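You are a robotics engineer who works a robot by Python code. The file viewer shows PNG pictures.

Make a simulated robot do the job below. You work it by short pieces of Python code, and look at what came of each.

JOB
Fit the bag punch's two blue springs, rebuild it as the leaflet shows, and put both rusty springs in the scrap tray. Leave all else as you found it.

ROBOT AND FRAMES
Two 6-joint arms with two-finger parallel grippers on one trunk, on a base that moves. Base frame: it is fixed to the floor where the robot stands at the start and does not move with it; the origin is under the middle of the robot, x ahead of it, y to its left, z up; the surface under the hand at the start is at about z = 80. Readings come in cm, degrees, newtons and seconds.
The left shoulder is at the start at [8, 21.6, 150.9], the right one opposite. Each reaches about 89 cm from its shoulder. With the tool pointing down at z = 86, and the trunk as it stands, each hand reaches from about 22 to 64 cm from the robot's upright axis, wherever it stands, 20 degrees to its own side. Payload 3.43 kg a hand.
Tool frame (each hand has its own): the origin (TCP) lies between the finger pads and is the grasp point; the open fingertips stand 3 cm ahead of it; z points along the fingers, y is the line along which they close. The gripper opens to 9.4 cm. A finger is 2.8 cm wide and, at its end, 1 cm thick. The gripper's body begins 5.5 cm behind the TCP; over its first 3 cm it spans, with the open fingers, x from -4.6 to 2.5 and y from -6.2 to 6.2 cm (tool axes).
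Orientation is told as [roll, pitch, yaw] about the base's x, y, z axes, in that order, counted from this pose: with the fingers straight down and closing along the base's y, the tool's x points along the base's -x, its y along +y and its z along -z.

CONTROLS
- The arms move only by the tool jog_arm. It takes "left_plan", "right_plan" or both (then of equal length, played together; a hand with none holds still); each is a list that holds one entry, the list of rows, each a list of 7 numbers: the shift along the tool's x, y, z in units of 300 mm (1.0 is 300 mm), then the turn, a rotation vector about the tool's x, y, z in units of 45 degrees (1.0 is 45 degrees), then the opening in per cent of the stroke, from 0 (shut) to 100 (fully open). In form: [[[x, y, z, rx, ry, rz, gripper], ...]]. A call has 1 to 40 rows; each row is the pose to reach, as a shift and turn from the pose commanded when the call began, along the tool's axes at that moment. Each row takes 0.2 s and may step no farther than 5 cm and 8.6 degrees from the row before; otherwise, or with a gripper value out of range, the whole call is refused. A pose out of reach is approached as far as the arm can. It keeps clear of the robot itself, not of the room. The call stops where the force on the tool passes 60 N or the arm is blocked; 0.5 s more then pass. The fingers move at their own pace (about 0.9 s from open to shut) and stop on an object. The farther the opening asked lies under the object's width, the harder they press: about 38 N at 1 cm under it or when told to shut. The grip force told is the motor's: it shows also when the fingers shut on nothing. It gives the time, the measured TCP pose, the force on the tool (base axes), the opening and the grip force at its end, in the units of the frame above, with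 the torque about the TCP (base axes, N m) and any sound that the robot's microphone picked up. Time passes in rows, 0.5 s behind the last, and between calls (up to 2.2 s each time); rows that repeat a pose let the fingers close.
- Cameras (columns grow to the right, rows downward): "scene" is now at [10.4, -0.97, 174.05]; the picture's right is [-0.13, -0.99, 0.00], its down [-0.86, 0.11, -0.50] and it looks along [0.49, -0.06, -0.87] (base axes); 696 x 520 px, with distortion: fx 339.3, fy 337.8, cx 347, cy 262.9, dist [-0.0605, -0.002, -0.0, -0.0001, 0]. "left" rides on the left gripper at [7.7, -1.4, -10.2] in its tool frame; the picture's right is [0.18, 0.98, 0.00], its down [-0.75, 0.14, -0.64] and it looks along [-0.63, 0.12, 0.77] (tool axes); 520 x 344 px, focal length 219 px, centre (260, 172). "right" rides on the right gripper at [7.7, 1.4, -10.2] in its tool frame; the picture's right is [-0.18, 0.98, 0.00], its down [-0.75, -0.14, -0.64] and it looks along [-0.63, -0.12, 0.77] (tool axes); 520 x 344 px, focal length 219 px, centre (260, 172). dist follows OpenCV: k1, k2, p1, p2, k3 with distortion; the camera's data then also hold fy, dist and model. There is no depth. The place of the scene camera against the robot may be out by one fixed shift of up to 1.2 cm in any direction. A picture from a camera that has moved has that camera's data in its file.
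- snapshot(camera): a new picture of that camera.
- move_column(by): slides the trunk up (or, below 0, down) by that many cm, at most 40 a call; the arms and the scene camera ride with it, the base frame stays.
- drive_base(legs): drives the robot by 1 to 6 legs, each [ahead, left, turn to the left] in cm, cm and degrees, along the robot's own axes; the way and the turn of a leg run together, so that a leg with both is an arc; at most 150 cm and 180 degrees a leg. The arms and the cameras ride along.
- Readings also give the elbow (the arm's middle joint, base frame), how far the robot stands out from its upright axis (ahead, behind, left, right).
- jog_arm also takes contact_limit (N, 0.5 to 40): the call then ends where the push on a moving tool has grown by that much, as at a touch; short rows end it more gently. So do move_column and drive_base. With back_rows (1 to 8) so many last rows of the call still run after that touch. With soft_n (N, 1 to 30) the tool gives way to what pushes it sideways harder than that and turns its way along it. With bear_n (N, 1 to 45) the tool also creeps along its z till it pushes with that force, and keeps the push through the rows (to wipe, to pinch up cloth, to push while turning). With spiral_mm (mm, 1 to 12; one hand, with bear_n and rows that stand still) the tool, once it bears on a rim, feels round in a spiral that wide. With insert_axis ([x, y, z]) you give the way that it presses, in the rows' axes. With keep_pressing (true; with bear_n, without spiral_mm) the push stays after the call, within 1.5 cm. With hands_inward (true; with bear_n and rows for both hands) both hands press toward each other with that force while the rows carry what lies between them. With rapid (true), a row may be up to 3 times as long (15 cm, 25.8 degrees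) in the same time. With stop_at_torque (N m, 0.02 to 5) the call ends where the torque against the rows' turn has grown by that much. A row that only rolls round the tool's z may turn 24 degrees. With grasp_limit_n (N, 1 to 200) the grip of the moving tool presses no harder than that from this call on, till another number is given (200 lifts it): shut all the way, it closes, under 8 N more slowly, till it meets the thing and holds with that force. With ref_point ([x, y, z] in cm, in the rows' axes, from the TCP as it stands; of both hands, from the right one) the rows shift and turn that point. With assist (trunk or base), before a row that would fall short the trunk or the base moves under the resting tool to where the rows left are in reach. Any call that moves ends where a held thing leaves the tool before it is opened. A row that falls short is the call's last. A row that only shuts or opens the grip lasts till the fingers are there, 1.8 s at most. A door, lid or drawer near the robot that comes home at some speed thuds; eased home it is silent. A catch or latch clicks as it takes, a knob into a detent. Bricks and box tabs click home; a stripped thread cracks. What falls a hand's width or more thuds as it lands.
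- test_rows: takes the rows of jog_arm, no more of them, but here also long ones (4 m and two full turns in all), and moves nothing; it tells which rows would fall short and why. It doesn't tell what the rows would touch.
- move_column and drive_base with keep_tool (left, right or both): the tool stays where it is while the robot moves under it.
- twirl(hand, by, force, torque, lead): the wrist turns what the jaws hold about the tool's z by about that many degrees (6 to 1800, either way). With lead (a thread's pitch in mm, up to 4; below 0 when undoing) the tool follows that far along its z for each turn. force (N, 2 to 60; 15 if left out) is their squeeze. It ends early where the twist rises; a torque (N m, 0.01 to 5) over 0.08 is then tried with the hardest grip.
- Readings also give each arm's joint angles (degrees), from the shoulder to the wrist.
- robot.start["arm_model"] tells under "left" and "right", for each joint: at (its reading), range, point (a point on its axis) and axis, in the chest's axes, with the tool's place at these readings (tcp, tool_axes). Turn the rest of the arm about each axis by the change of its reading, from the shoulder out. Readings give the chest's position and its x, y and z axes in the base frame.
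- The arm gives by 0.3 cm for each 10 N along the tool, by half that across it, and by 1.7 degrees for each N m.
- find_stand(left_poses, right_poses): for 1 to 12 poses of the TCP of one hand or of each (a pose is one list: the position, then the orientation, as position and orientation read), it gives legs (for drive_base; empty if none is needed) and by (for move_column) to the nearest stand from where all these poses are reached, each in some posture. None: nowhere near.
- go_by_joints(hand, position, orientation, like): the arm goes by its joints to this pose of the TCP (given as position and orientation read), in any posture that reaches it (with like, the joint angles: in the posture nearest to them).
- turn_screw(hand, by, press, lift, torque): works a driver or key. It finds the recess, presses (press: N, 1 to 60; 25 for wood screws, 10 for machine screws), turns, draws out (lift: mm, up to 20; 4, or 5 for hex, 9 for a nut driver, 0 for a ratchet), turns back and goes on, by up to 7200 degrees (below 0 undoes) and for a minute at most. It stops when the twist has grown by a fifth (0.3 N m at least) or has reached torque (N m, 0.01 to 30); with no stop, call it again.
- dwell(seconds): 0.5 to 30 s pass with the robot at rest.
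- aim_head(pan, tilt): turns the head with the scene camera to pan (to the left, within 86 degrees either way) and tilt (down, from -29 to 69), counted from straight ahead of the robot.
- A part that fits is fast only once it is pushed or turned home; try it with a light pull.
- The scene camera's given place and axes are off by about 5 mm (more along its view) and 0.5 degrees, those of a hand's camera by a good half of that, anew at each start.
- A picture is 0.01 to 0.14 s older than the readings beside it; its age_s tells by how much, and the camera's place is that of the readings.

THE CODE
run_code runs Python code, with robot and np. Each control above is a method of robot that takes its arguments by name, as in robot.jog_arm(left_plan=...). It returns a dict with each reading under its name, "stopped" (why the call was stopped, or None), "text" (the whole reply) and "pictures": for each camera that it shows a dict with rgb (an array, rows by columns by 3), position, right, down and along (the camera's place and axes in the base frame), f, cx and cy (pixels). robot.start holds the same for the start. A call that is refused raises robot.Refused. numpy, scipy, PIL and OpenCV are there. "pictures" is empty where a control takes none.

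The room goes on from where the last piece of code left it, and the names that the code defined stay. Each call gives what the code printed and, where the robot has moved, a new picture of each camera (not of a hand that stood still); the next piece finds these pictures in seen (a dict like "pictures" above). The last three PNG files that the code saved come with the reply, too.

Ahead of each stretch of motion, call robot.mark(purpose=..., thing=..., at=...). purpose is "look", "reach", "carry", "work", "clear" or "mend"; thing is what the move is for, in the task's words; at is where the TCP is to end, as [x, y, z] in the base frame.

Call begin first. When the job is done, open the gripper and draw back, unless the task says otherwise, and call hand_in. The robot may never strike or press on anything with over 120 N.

Request:
begin()

```text
The code runs in /workdir/runs/start0.
time_s: 0.0
left_position: [52.1, 10.98, 102.93]
left_orientation: [0.0, 0.0, 0.0]
left_ft_force: [0.0, -0.6, 0.7]
left_torque: [-0.02, -0.01, -0.04]
left_grip_width: 9.37
left_finger_force: 0.1
left_joint angles: [-13.7, 16.7, 0.0, 91.3, 0.0, -108.1, 13.7]
left_elbow: [21.73, 18.42, 117.38]
right_position: [39.51, -23.58, 103.17]
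right_orientation: [-0.1, 0.1, 0.2]
right_ft_force: [0.2, -0.6, -0.3]
right_torque: [0.01, 0.04, -0.01]
right_grip_width: 9.42
right_finger_force: 0.1
right_joint angles: [3.6, -4.3, 0.0, 117.6, -0.1, -113.2, -3.8]
right_elbow: [9.03, -21.37, 114.38]
trunk travel left (down, up): [-84.0, 0.0]
robot x, y, heading: [0.14, -0.13, -0.0]
stands out: [56.7, 33.2, 30.4, 30.5]
chest position: [0.02, -0.01, 150.84]
chest axes: [[1.0, 0.0, -0.0002], [0.0, 1.0, 0.0], [0.0002, 0.0, 1.0]]
head pan, tilt: [-7.5, 60.1]
at 0 s; pictures: scene, right, left
```

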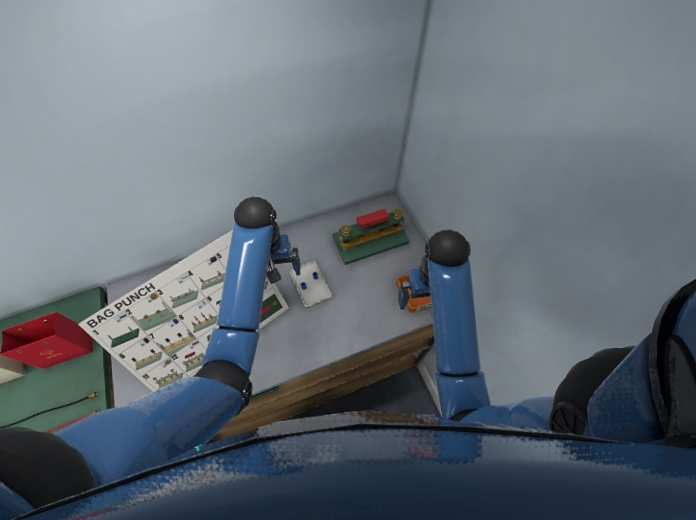

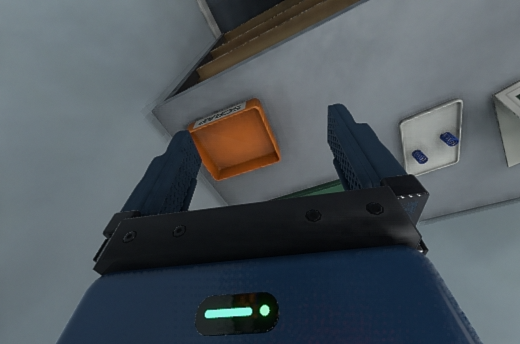

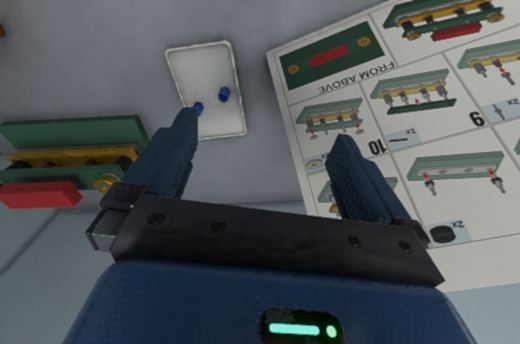

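```python
from PIL import Image
import cv2, os
print(robot.start.keys())
P=robot.start['pictures']
for k,v in P.items():
    print(k,{a:(b if a!='rgb' else b.shape) for a,b in v.items()})
def crop(p,box,s,name):
    im=Image.fromarray(p['rgb']).crop(box)
    im=im.resize((int(im.width*s),int(im.height*s)),Image.LANCZOS); im.save(name)
crop(P['scene'],(70,220,300,400),5,'a.png')
crop(P['scene'],(280,180,450,330),7,'b.png')
crop(P['left'],(260,0,520,300),4,'c.png')
print(robot.start['arm_model'])
```

```text
dict_keys(['stopped', 'text', 'time_s', 'left_position', 'left_orientation', 'left_ft_force', 'left_torque', 'left_grip_width', 'left_finger_force', 'left_joint angles', 'left_elbow', 'right_position', 'right_orientation', 'right_ft_force', 'right_torque', 'right_grip_width', 'right_finger_force', 'right_joint angles', 'right_elbow', 'trunk travel left (down, up)', 'robot x, y, heading', 'stands out', 'chest position', 'chest axes', 'head pan, tilt', 'pictures', 'arm_model'])
scene {'position': array([ 10.4 ,  -0.97, 174.05]), 'right': array([-0.1302, -0.9915,  0.    ]), 'down': array([-0.8599,  0.1129, -0.4979]), 'along': array([ 0.4936, -0.0648, -0.8672]), 'f': 339.3, 'cx': 347.0, 'cy': 262.9, 'fy': 337.8, 'dist': array([-0.0605, -0.002 , -0.    , -0.0001,  0.    ]), 'model': 'radial', 'age_s': 0.03, 'rgb': (520, 696, 3)}
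right {'position': array([ 31.81, -22.21, 113.22]), 'right': array([ 0.1834,  0.983 , -0.001 ]), 'down': array([ 0.7539, -0.1399,  0.6419]), 'along': array([ 0.6308, -0.1185, -0.7669]), 'f': 218.8, 'cx': 260.0, 'cy': 172.0, 'age_s': 0.021, 'rgb': (344, 520, 3)}
left {'position': array([ 44.37,   9.34, 113.12]), 'right': array([-1.852e-01,  9.827e-01,  3.000e-04]), 'down': array([0.7531, 0.1417, 0.6425]), 'along': array([ 0.6313,  0.1192, -0.7663]), 'f': 218.8, 'cx': 260.0, 'cy': 172.0, 'age_s': 0.045, 'rgb': (344, 520, 3)}
{'left': {'at': [-13.67, 16.75, 0.0, 91.34, 0.0, -108.08, 13.67], 'range': [[-107.0, 107.0], [-66.0, 124.0], [0.0, 0.0], [2.0, 147.0], [-164.0, 164.0], [-115.0, 115.0], [-172.0, 172.0]], 'point': [[7.97, 21.57, 10.21], [7.97, 21.57, 0.02], [11.02, 20.83, -10.39], [21.57, 18.26, -33.62], [32.07, 15.71, -33.98], [52.02, 10.86, -27.27], [52.02, 10.86, -34.27]], 'axis': [[-0.0002, 0.0, 1.0], [-0.2363, -0.9717, 0.0], [0.0, 0.0, 0.0], [-0.2363, -0.9717, 0.0], [-0.9236, 0.2246, -0.3106], [-0.2363, -0.9717, -0.0001], [-0.0002, 0.0, 1.0]], 'slides': [False, False, False, False, False, False, False], 'tcp': [52.02, 10.86, -47.77], 'tool_axes': [[-1.0, 0.0, -0.0002], [0.0, 1.0, 0.0], [0.0002, 0.0, -1.0]]}, 'right': {'at': [3.62, -4.33, 0.0, 117.56, -0.07, -113.19, -3.76], 'range': [[-107.0, 107.0], [-66.0, 124.0], [0.0, 0.0], [2.0, 147.0], [-164.0, 164.0], [-115.0, 115.0], [-172.0, 172.0]], 'point': [[7.97, -21.56, 10.21], [7.97, -21.56, 0.02], [7.15, -21.51, -10.82], [8.93, -21.62, -36.4], [19.7, -22.3, -35.79], [39.51, -23.56, -27.27], [39.51, -23.57, -34.27]], 'axis': [[0.0002, 0.0, -1.0], [-0.0632, -0.998, 0.0], [0.0, 0.0, 0.0], [-0.0632, -0.998, 0.0], [0.917, -0.0581, 0.3946], [-0.0637, -0.998, 0.0012], [0.0007, -0.0013, -1.0]], 'slides': [False, False, False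, False, False, False, False], 'tcp': [39.52, -23.58, -47.77], 'tool_axes': [[-1.0, -0.0018, -0.0007], [-0.0018, 1.0, -0.0013], [0.0007, -0.0013, -1.0]]}}
at 0 s; pictures: a.png, b.png, c.png
```

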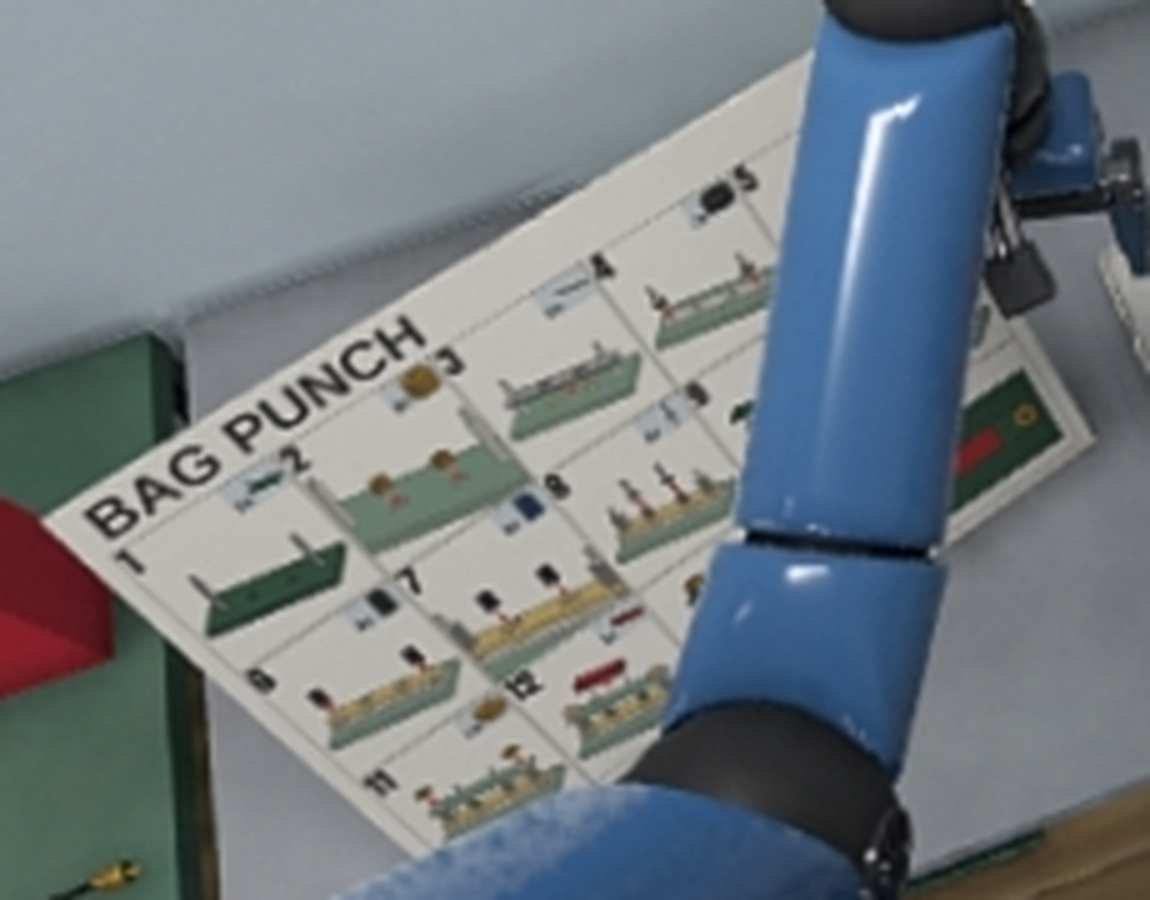

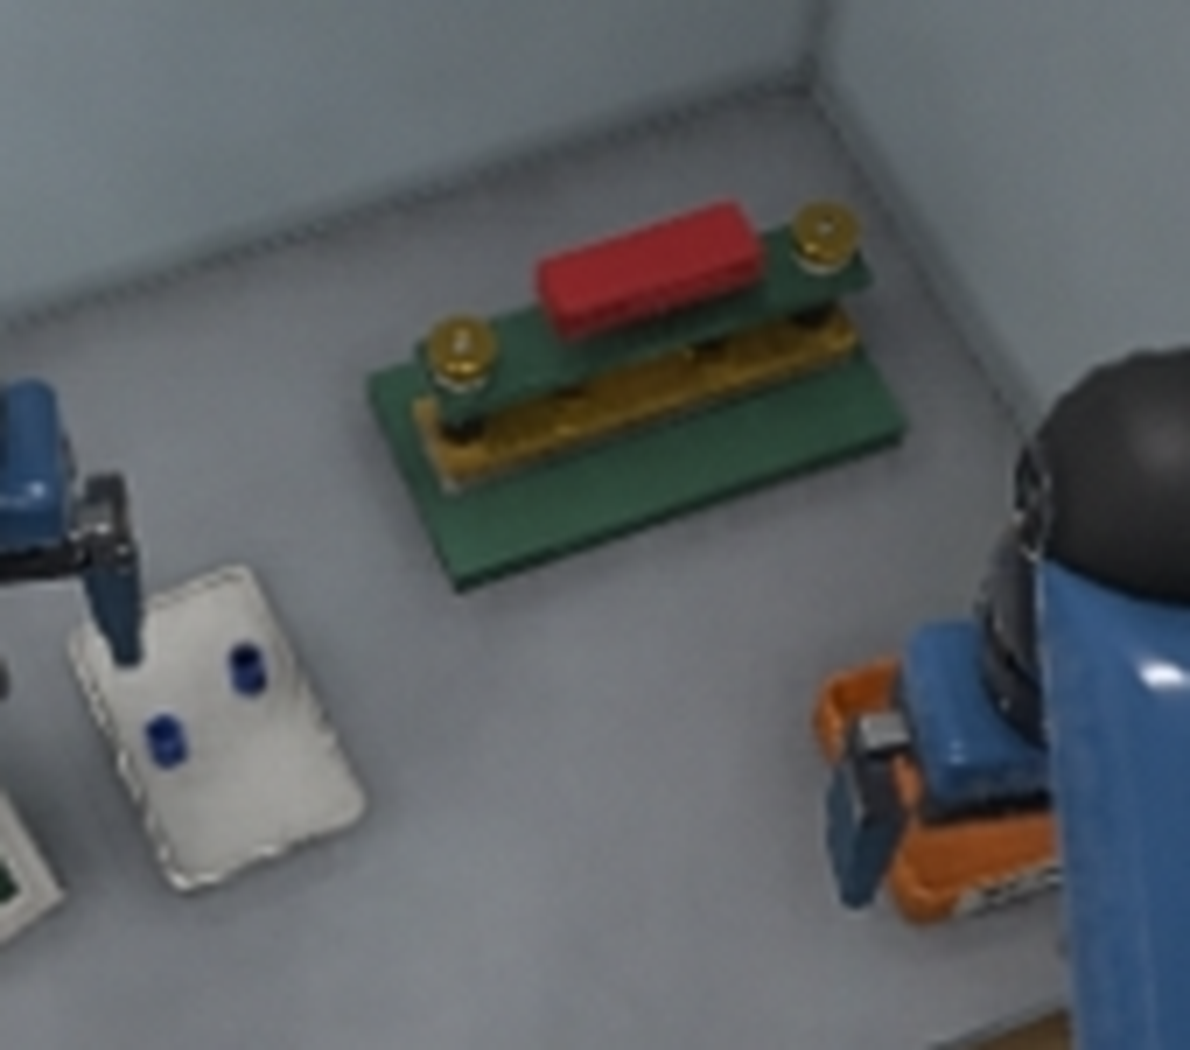

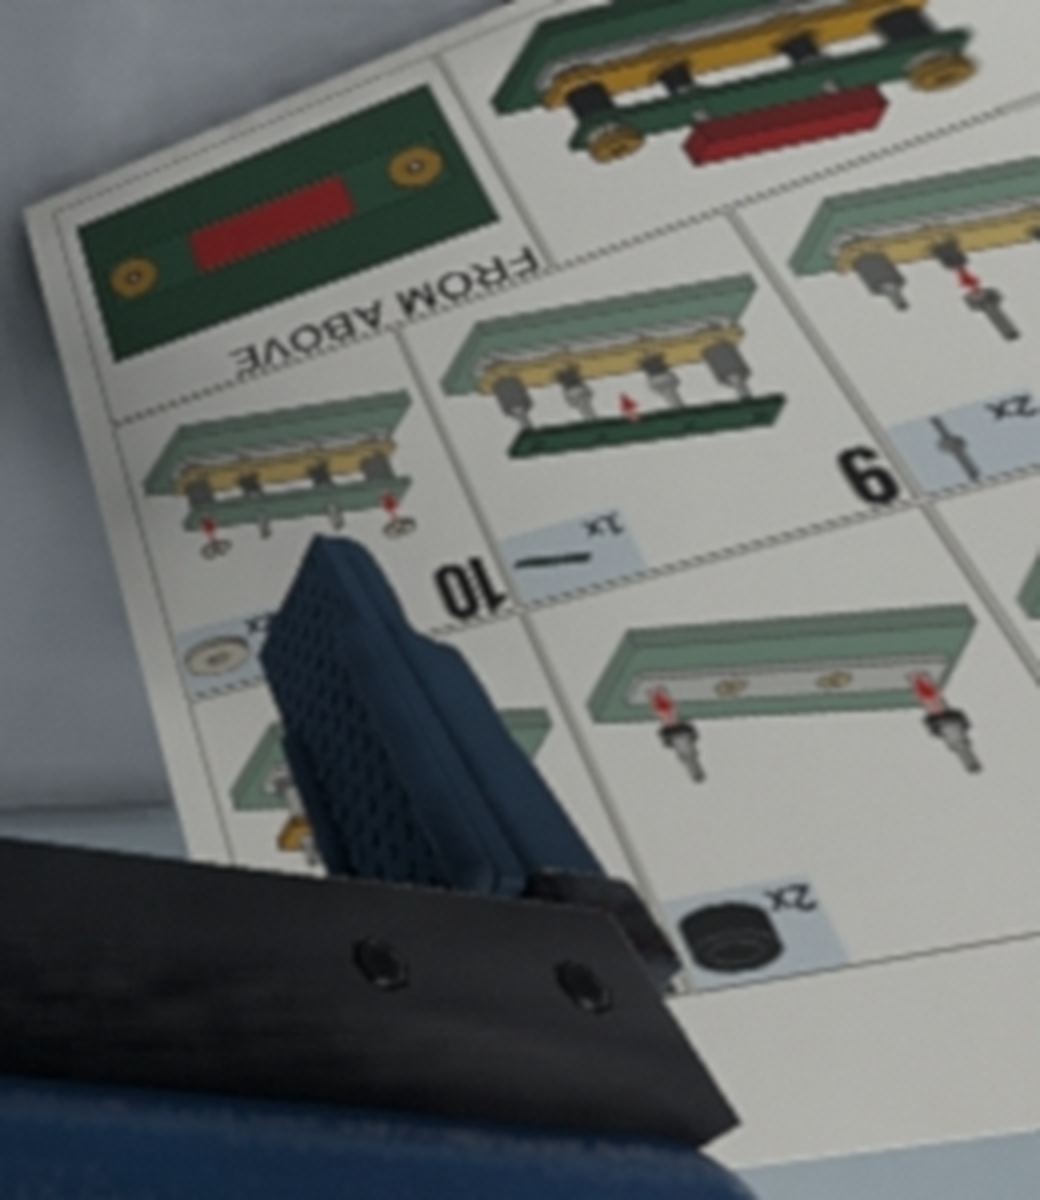

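```python
from scipy.spatial.transform import Rotation as Rot
np.set_printoptions(precision=2,suppress=True,linewidth=160)
def ray(p,u,v):
    fx=p['f']; fy=p.get('fy',fx)
    if 'dist' in p and p['dist'] is not None:
        K=np.array([[fx,0,p['cx']],[0,fy,p['cy']],[0,0,1.]])
        x,y=cv2.undistortPoints(np.array([[[u,v]]],float),K,np.array(p['dist'],float))[0,0]
    else:
        x=(u-p['cx'])/fx; y=(v-p['cy'])/fy
    d=x*np.array(p['right'])+y*np.array(p['down'])+np.array(p['along'])
    return np.array(p['position'],float),d/np.linalg.norm(d)
def onz(p,u,v,z):
    o,d=ray(p,u,v); return o+d*(z-o[2])/d[2]
def proj(p,X):
    X=np.atleast_2d(np.array(X,float))-np.array(p['position'])
    x=X@np.array(p['right']); y=X@np.array(p['down']); z=X@np.array(p['along'])
    x=x/z;y=y/z
    if 'dist' in p and p['dist'] is not None:
        k=p['dist']; r2=x*x+y*y; s=1+k[0]*r2+k[1]*r2*r2; x=x*s;y=y*s
    return np.c_[p['f']*x+p['cx'],p.get('fy',p['f'])*y+p['cy']]
def tri(obs):
    A=np.zeros((3,3));b=np.zeros(3)
    for p,u,v in obs:
        o,d=ray(p,u,v); M=np.eye(3)-np.outer(d,d); A+=M;b+=M@o
    X=np.linalg.solve(A,b)
    return X,[np.round(proj(p,X)[0]-[u,v],1) for p,u,v in obs]
S=P['scene']
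def b(x,y): return (280+x/7-0.5,180+y/7-0.5)
for n,(x,y),z in [('baseFL',(458,582),81),('baseFR',(905,425),81),('baseBL',(368,378),81),('nutL',(462,345),87),('nutR',(826,230),87),('red',(650,255),89),('spr1',(165,742),81),('spr2',(247,670),81),('corner',(815,80),80),('wallback',(10,325),80),('wallright',(1030,430),80),('tray',(180,890),81),('tray',(365,805),81),('tray',(240,565),81),('tray',(70,640),81)]:
    print(n,onz(S,*b(x,y),z))
for uv in [(432,325),(240,397),(105,288),(112,408)]: print(uv,onz(S,*uv,80))
R=P['right'];L=P['left']
for uv in [(190,128),(258,100),(281,160),(215,181)]: print('scrap',onz(R,*uv,82))
print(tri([(S,*b(165,735)),(L,224,96),(R,452,141)]))
print(tri([(S,*b(247,665)),(L,198,107),(R,421,159)]))
print(tri([(S,*b(462,345)),(L,105,185)]))
crop(L,(0,90,200,230),6,'a.png')
crop(R,(170,70,520,230),4,'b.png')
```

```text
baseFL [63.54 -7.29 81.  ]
baseFR [ 69.3  -29.25  81.  ]
baseBL [75.26 -4.47 81.  ]
nutL [72.32 -8.62 87.  ]
nutR [ 76.66 -26.2   87.  ]
red [ 74.74 -17.46  89.  ]
spr1 [57.19  6.4  81.  ]
spr2 [60.28  2.55 81.  ]
corner [ 91.84 -29.72  80.  ]
wallback [81.4  12.51 80.  ]
wallright [ 68.89 -35.42  80.  ]
tray [50.15  6.24 81.  ]
tray [53.07 -1.92 81.  ]
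tray [65.72  2.42 81.  ]
tray [62.82 10.27 81.  ]
(432, 325) [ 39.98 -29.78  80.  ]
(240, 397) [26.99 25.32 80.  ]
(105, 288) [64.78 69.21 80.  ]
(112, 408) [27.75 59.79 80.  ]
scrap [ 46.47 -36.32  82.  ]
scrap [ 43.97 -24.81  82.  ]
scrap [ 55.44 -22.85  82.  ]
scrap [ 58.13 -35.98  82.  ]
(array([57.4 ,  6.36, 81.12]), [array([0. , 0.2]), array([-0.1,  0.5]), array([ 0.1, -0.1])])
(array([60.39,  2.45, 80.87]), [array([0.3, 0.6]), array([-0.7,  3. ]), array([ 0.8, -1.6])])
(array([69.73, -8.38, 90.41]), [array([0.3, 0.4]), array([0.4, 1. ])])
at 0 s; pictures: a.png, b.png
```

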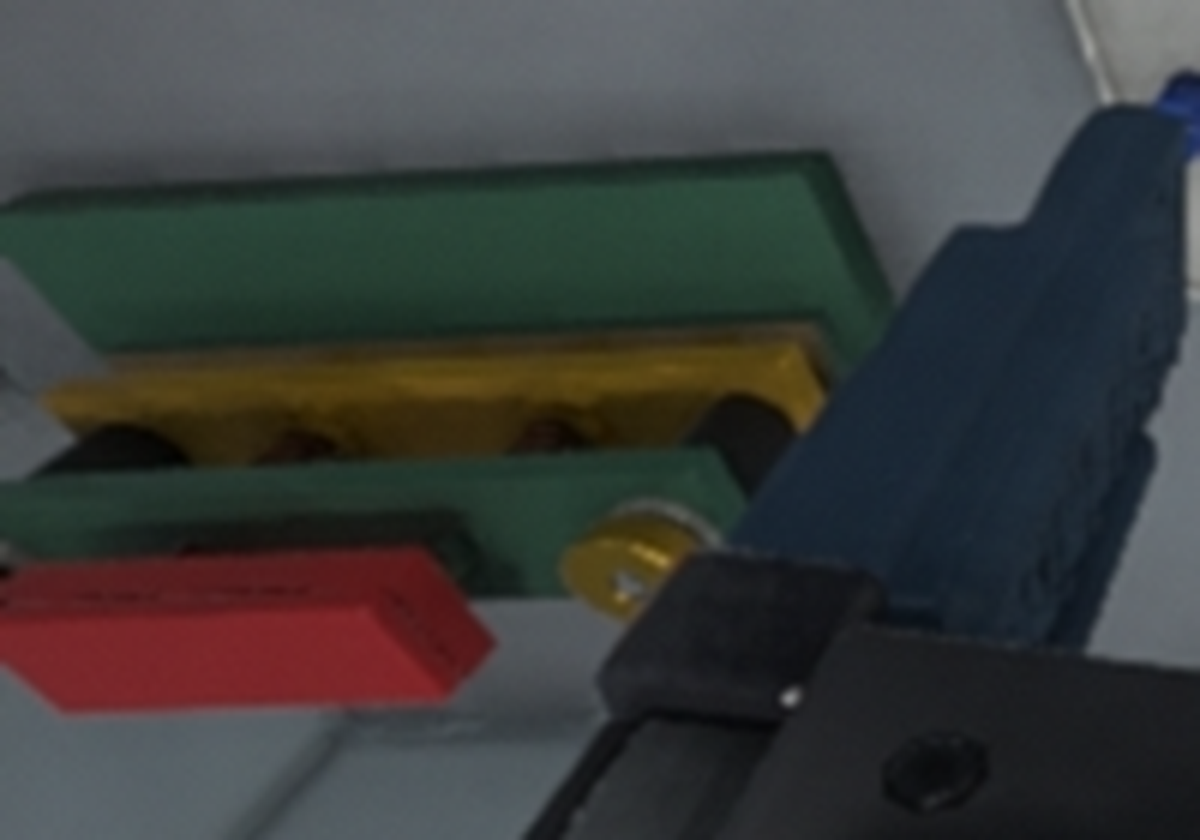

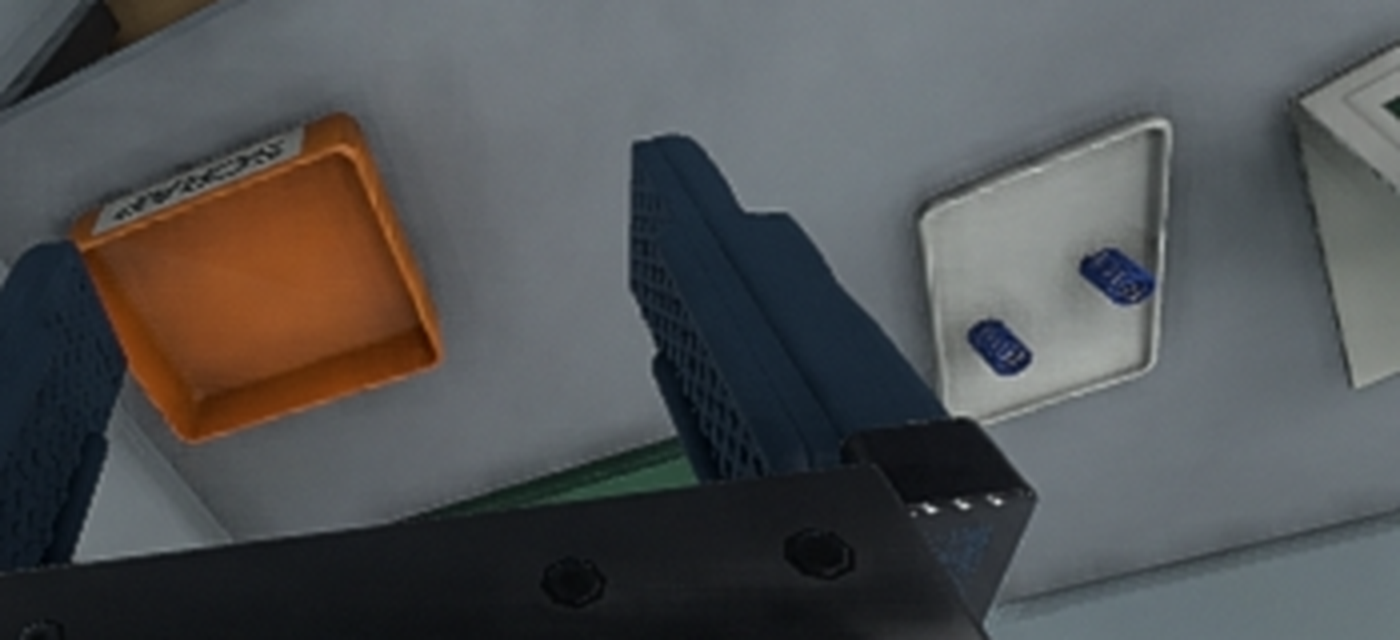

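```python
crop(S,(180,310,480,460),4,'a.png')
crop(R,(130,0,400,130),4,'b.png')
poses=[[74,-25.3,91,0,0,-76],[69.7,-8.4,91,0,0,-76],[72,-17,100,0,0,-76],[71,-14,87,0,0,14],[57.4,6.4,83.5,0,0,14],[51,-30,88,0,0,0],[48,-10,83,0,0,14]]
r=robot.find_stand(right_poses=poses); print(r['text'])
r=robot.find_stand(right_poses=poses,left_poses=[[57.4,6.4,83.5,0,0,14],[69.7,-8.4,91,0,0,-76]]); print(r['text'])
print(robot.start['text'])
```

```text
legs: [[7.5, 7.5, 0.0], [0.0, 0.0, 15.0]]
by: -10.0
legs: None
by: None
time_s: 0.0
left_position: [52.1, 10.98, 102.93]
left_orientation: [0.0, 0.0, 0.0]
left_ft_force: [0.0, -0.6, 0.7]
left_torque: [-0.02, -0.01, -0.04]
left_grip_width: 9.37
left_finger_force: 0.1
left_joint angles: [-13.7, 16.7, 0.0, 91.3, 0.0, -108.1, 13.7]
left_elbow: [21.73, 18.42, 117.38]
right_position: [39.51, -23.58, 103.17]
right_orientation: [-0.1, 0.1, 0.2]
right_ft_force: [0.2, -0.6, -0.3]
right_torque: [0.01, 0.04, -0.01]
right_grip_width: 9.42
right_finger_force: 0.1
right_joint angles: [3.6, -4.3, 0.0, 117.6, -0.1, -113.2, -3.8]
right_elbow: [9.03, -21.37, 114.38]
trunk travel left (down, up): [-84.0, 0.0]
robot x, y, heading: [0.14, -0.13, -0.0]
stands out: [56.7, 33.2, 30.4, 30.5]
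chest position: [0.02, -0.01, 150.84]
chest axes: [[1.0, 0.0, -0.0002], [0.0, 1.0, 0.0], [0.0002, 0.0, 1.0]]
head pan, tilt: [-7.5, 60.1]
at 0 s; pictures: scene, a.png, b.png
```

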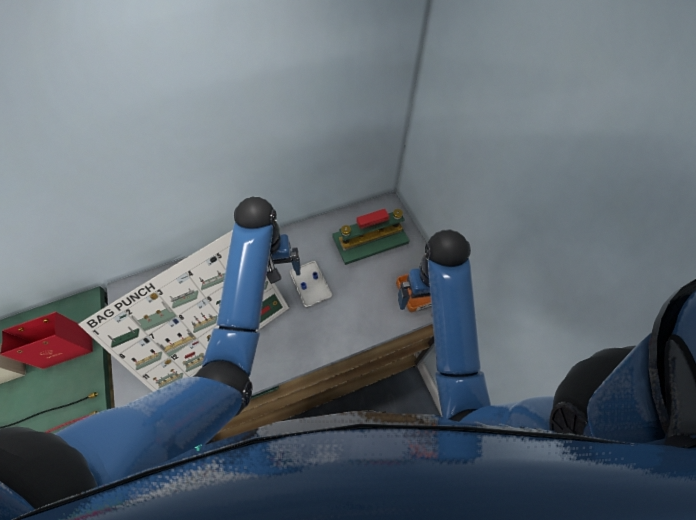

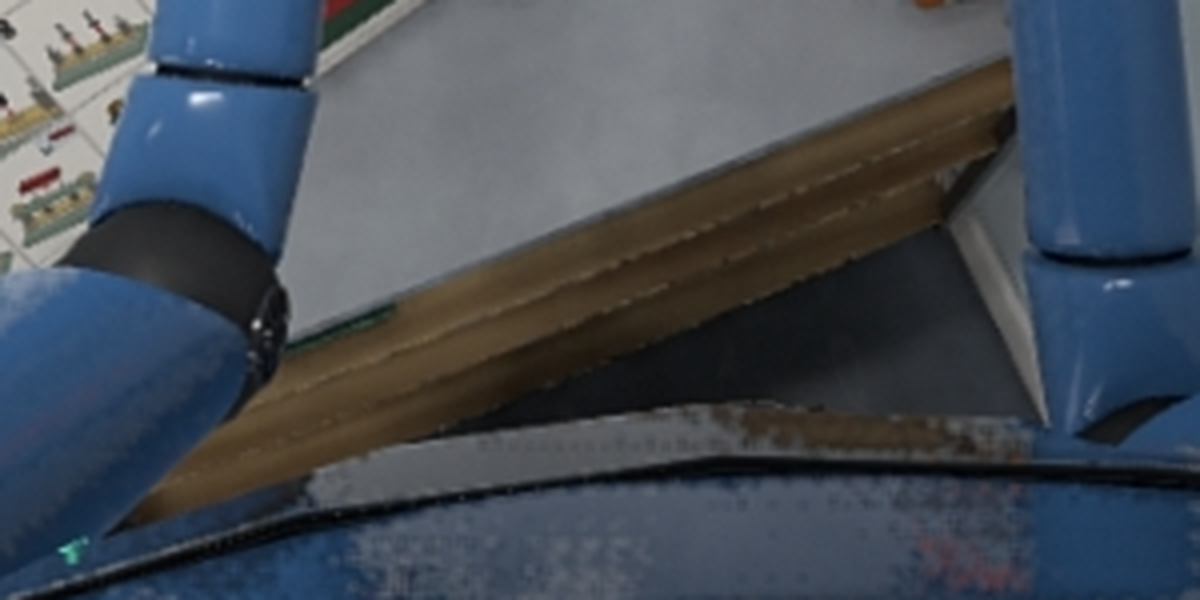

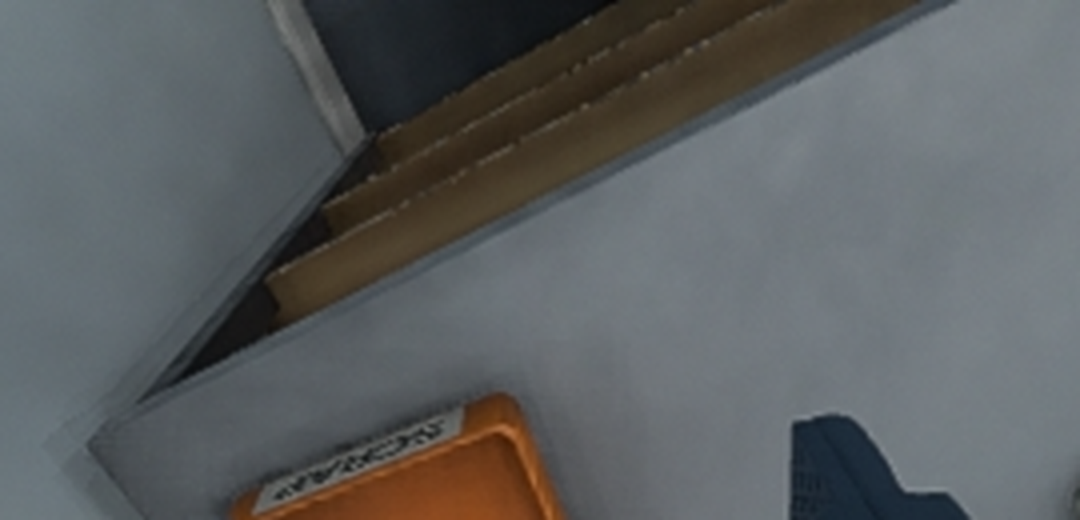

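```python
TH=np.radians(14.3)
U=np.array([np.cos(TH),np.sin(TH),0]);V=np.array([-np.sin(TH),np.cos(TH),0])
def tb(X): X=np.array(X,float); return np.array([X@U,X@V,X[2]])
def bs(u,v,z): return u*U+v*V+np.array([0,0,z])
X,e=tri([(S,289,307.5),(L,266,52),(R,493.5,95)]);print(tb(X),e)
print('wedge back',tb(onz(R,508,166,80)),tb(onz(R,493,97,80)))
def plane(p,a,b_):
    o,d1=ray(p,*a);o,d2=ray(p,*b_);n=np.cross(d1,d2);return n/np.linalg.norm(n),o
n1,o1=plane(S,(78.5,323.5),(232,230))
for uv in [(446,291.5),(519,284)]:
    o,d=ray(L,*uv);t=((o1-o)@n1)/(d@n1);print(tb(o+t*d))
for n,uv in [('corner',b(815,80)),('wallback',b(10,325)),('wallright',b(1030,430)),('front',(432,324)),('front',(252,395))]: print(n,tb(onz(S,*uv,80)))
print('R corner',tb(onz(R,152,110,80)),tb(onz(R,367,1,80)),tb(onz(R,228,205,80)))
for uv in [(190,128),(258,100),(281,160),(215,181)]: print('scrap',tb(onz(R,*uv,82.5)))
print(tb(robot.start['left_position']),tb(robot.start['right_position']))
```

```text
[52.2  -1.65 79.32] [array([-0.2,  0.7]), array([-1.1,  1.3]), array([0.4, 0.2])]
wedge back [69.29  3.03 80.  ] [51.94 -2.29 80.  ]
[ 63.19  10.65 106.45]
[ 61.77  14.68 106.62]
corner [ 81.66 -51.48  80.  ]
wallback [81.97 -7.98 80.  ]
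wallright [ 58.   -51.34  80.  ]
front [ 31.66 -38.88  80.  ]
front [31.76 14.76 80.  ]
R corner [ 31.55 -51.35  80.  ] [ 31.72 -18.27  80.  ] [ 56.35 -51.78  80.  ]
scrap [ 35.89 -46.4   82.5 ]
scrap [ 36.3  -34.81  82.5 ]
scrap [ 47.71 -35.73  82.5 ]
scrap [ 47.09 -48.9   82.5 ]
[ 53.2   -2.23 102.93] [ 32.46 -32.61 103.17]
at 0 s; pictures: none, as the robot has not moved
```

```python
from scipy.spatial.transform import Slerp
R0=np.diag([-1.,1,-1])
def Rm(o): return Rot.from_euler('xyz',o,degrees=True).as_matrix()@R0
def rpy(M): return Rot.from_matrix(M@R0.T).as_euler('xyz',degrees=True)
ST=dict(robot.start)
OPEN={'left':100.,'right':100.}
LOG=[]
def upd(r):
    for k,v in r.items():
        if k!='pictures': ST[k]=v
    return r
def cur(h): return np.array(ST[h+'_position'],float),Rm(ST[h+'_orientation'])
def pct(w): return float(np.clip(w/9.4*100,0,100))
def mkrows(h,wps,v=3.6,w=8.0,blend=3.0,ease=True,start=None):
    """wps: list of (pos, rpy, opening% or None); gives rows on a rounded, eased path"""
    p0,M0=cur(h) if start is None else start
    Ps=[p0];Ms=[M0];Gs=[OPEN[h]]
    for p,o,g in wps:
        Ps.append(np.array(p,float));Ms.append(Ms[-1] if o is None else Rm(o));Gs.append(Gs[-1] if g is None else g)
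    n=len(Ps)-1
    sl=Slerp(np.arange(n+1),Rot.from_matrix(Ms))
    Ps=np.array(Ps);Ln=np.linalg.norm(np.diff(Ps,axis=0),axis=1)
    s=np.linspace(0,n,200*n+1)
    X=np.stack([np.interp(s,np.arange(n+1),Ps[:,k]) for k in range(3)],1)
    for i in range(1,n):
        if Ln[i-1]<1e-3 or Ln[i]<1e-3: continue
        r=min(blend,0.48*Ln[i-1],0.48*Ln[i]);a=r/Ln[i-1];c=r/Ln[i]
        A=Ps[i]+(Ps[i-1]-Ps[i])*a;C=Ps[i]+(Ps[i+1]-Ps[i])*c
        m=(s>=i-a)&(s<=i+c);t=np.where(s[m]<i,0.5*(s[m]-(i-a))/a,0.5+0.5*(s[m]-i)/c)[:,None]
        X[m]=(1-t)**2*A+2*t*(1-t)*Ps[i]+t*t*C
    Q=sl(s)
    dc=np.maximum(np.linalg.norm(np.diff(X,axis=0),axis=1)/v,np.degrees((Q[:-1].inv()*Q[1:]).magnitude())/w)+1e-9
    c=np.r_[0,np.cumsum(dc)];T=c[-1]
    if ease:
        N=max(2,int(np.ceil(T+1.7)));sp=np.ones(N);sp[0]=0.5;sp[-1]=0.25
        if N>2: sp[-2]=0.6
        while sp.sum()<T: sp=np.insert(sp,1,1.)
    else: sp=np.ones(max(1,int(np.ceil(T))))
    si=np.interp(np.cumsum(sp)/sp.sum()*T,c,s);si[-1]=n
    rows=[]
    for q in si:
        x=np.array([np.interp(q,s,X[:,k]) for k in range(3)])
        rv=Rot.from_matrix(M0.T@sl([q]).as_matrix()[0]).as_rotvec(degrees=True)
        rows.append([*(M0.T@(x-p0)/30),*(rv/45),float(np.interp(q,np.arange(n+1),Gs))])
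    return [[float(a) for a in r] for r in rows]
def show(r,h='right'):
    print('stopped:',r['stopped'],'| t',r.get('time_s'),'| pos',r[h+'_position'],'tb',tb(r[h+'_position']),'ori',r[h+'_orientation'],'F',r[h+'_ft_force'],'T',r[h+'_torque'],'w',r[h+'_grip_width'],'ff',r[h+'_finger_force'],'j',r[h+'_joint angles'],'chest',r['chest position'])
    known=('time_s','left_','right_','trunk travel','robot x','stands out','chest','head pan')
    for l in r['text'].split('\n'):
        if not l.startswith(known): print('   >',l)
def go(h,wps,v=3.6,w=8.0,blend=3.0,ease=True,hold=0,**kw):
    rows=mkrows(h,wps,v,w,blend,ease);rows+= [rows[-1]]*hold
    r=upd(robot.jog_arm(**{h+'_plan':[rows]},**kw));OPEN[h]=rows[-1][6];show(r,h);LOG.append(r);return r
def test(h,wps,**kw):
    rows=mkrows(h,wps,**kw);r=robot.test_rows(**{h+'_plan':[rows]});print(len(rows),'rows;',r['text'])
THd=np.degrees(TH)
wp=[(bs(40,14,104),[0,-36,THd+8],None)]
test('left',wp)
p,M=cur('left');print(M,M@np.array([7.7,-1.4,-10.2])+p)
```

```text
8 rows; every row is in reach
[[-1.  0.  0.]
 [ 0.  1.  0.]
 [ 0.  0. -1.]] [ 44.4    9.58 113.13]
at 0 s; pictures: scene
```

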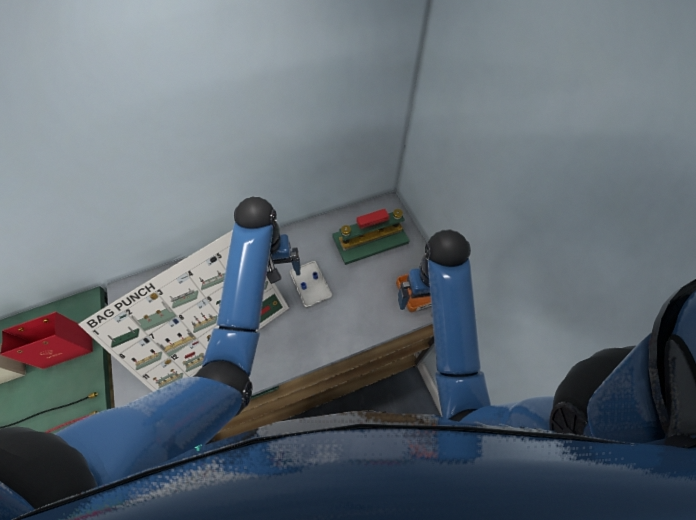

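```python
CMD={h:cur(h) for h in ('left','right')}
CMD['left']=(np.array([52.06,10.85,103.0]),Rm([0,0,0]))
CMD['right']=(np.array([39.52,-23.59,103.08]),Rm([-0.08,0.05,0.13]))
def meas(h): return np.array(ST[h+'_position'],float),Rm(ST[h+'_orientation'])
def cur(h): return CMD[h]
def apply_row(h,row):
    p,M=CMD[h];CMD[h]=(p+M@np.array(row[:3])*30,M@Rot.from_rotvec(np.array(row[3:6])*45,degrees=True).as_matrix())
def go(h,wps,v=3.6,w=8.0,blend=3.0,ease=True,hold=0,**kw):
    rows=mkrows(h,wps,v,w,blend,ease);rows+= [rows[-1]]*hold
    r=upd(robot.jog_arm(**{h+'_plan':[rows]},**kw));OPEN[h]=rows[-1][6];LOG.append(r)
    if r['stopped'] is None and not any(k in kw for k in('bear_n','soft_n')): apply_row(h,rows[-1])
    else: CMD[h]=meas(h)
    show(r,h);print('   meas-cmd',meas(h)[0]-CMD[h][0],Rot.from_matrix(meas(h)[1]@CMD[h][1].T).as_rotvec(degrees=True));return r
T=bs(39,13,108)
robot.mark(purpose='look',thing='leaflet',at=list(T))
r=go('left',[(T,[0,-40,8],None)])
print(r['pictures'].keys())
Lp=r['pictures']['left'];Sp=r['pictures']['scene']
crop(Lp,(0,0,520,260),3,'a.png')
crop(Sp,(70,200,300,420),5,'b.png')
```

```text
stopped: None | t 2.0 | pos [34.51, 22.12, 108.09] tb [ 38.9   12.91 108.09] ori [0.3, -40.1, 7.7] F [0.5, -0.5, 0.3] T [-0.03, 0.02, 0.01] w 9.37 ff 0.0 j [-5.0, -35.8, 0.0, 140.5, -9.1, -65.6, 13.5] chest [-0.0, -0.03, 150.84]
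   > left joints allow a turn about the tool's z of: [180.0, -150.0]
   meas-cmd [-0.07 -0.11  0.09] [ 0.24 -0.07 -0.11]
dict_keys([])
Traceback (most recent call last):
  File "code6", line 19, in <module>
    Lp=r['pictures']['left'];Sp=r['pictures']['scene']
       ~~~~~~~~~~~~~^^^^^^^^
KeyError: 'left'
at 2 s; pictures: scene, left
```

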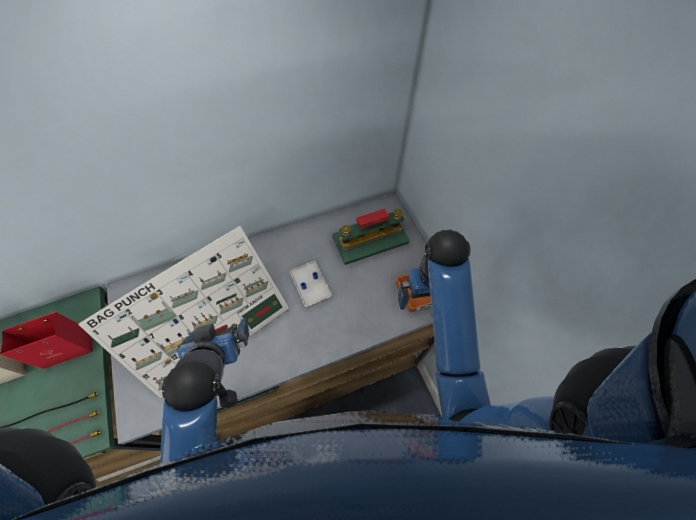

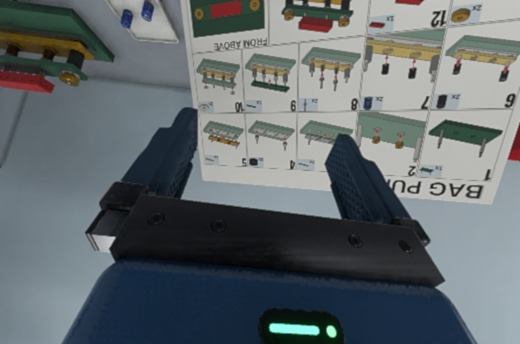

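```python
PIC={}
PIC['L1']=seen['left'];PIC['S1']=seen['scene']
def cropr(p,box,s,name,gain=1.0):
    a=np.clip(p['rgb'].astype(float)*gain,0,255).astype(np.uint8)
    im=Image.fromarray(a).crop(box)
    im=im.resize((int(im.width*s),int(im.height*s)),Image.LANCZOS).rotate(180); im.save(name)
cropr(seen['left'],(350,0,520,215),6,'a.png',1.2)
cropr(seen['left'],(185,0,370,190),6,'b.png',1.2)
cropr(seen['left'],(0,0,190,110),7,'c.png',1.5)
```

```text
at 2 s; pictures: a.png, b.png, c.png
```

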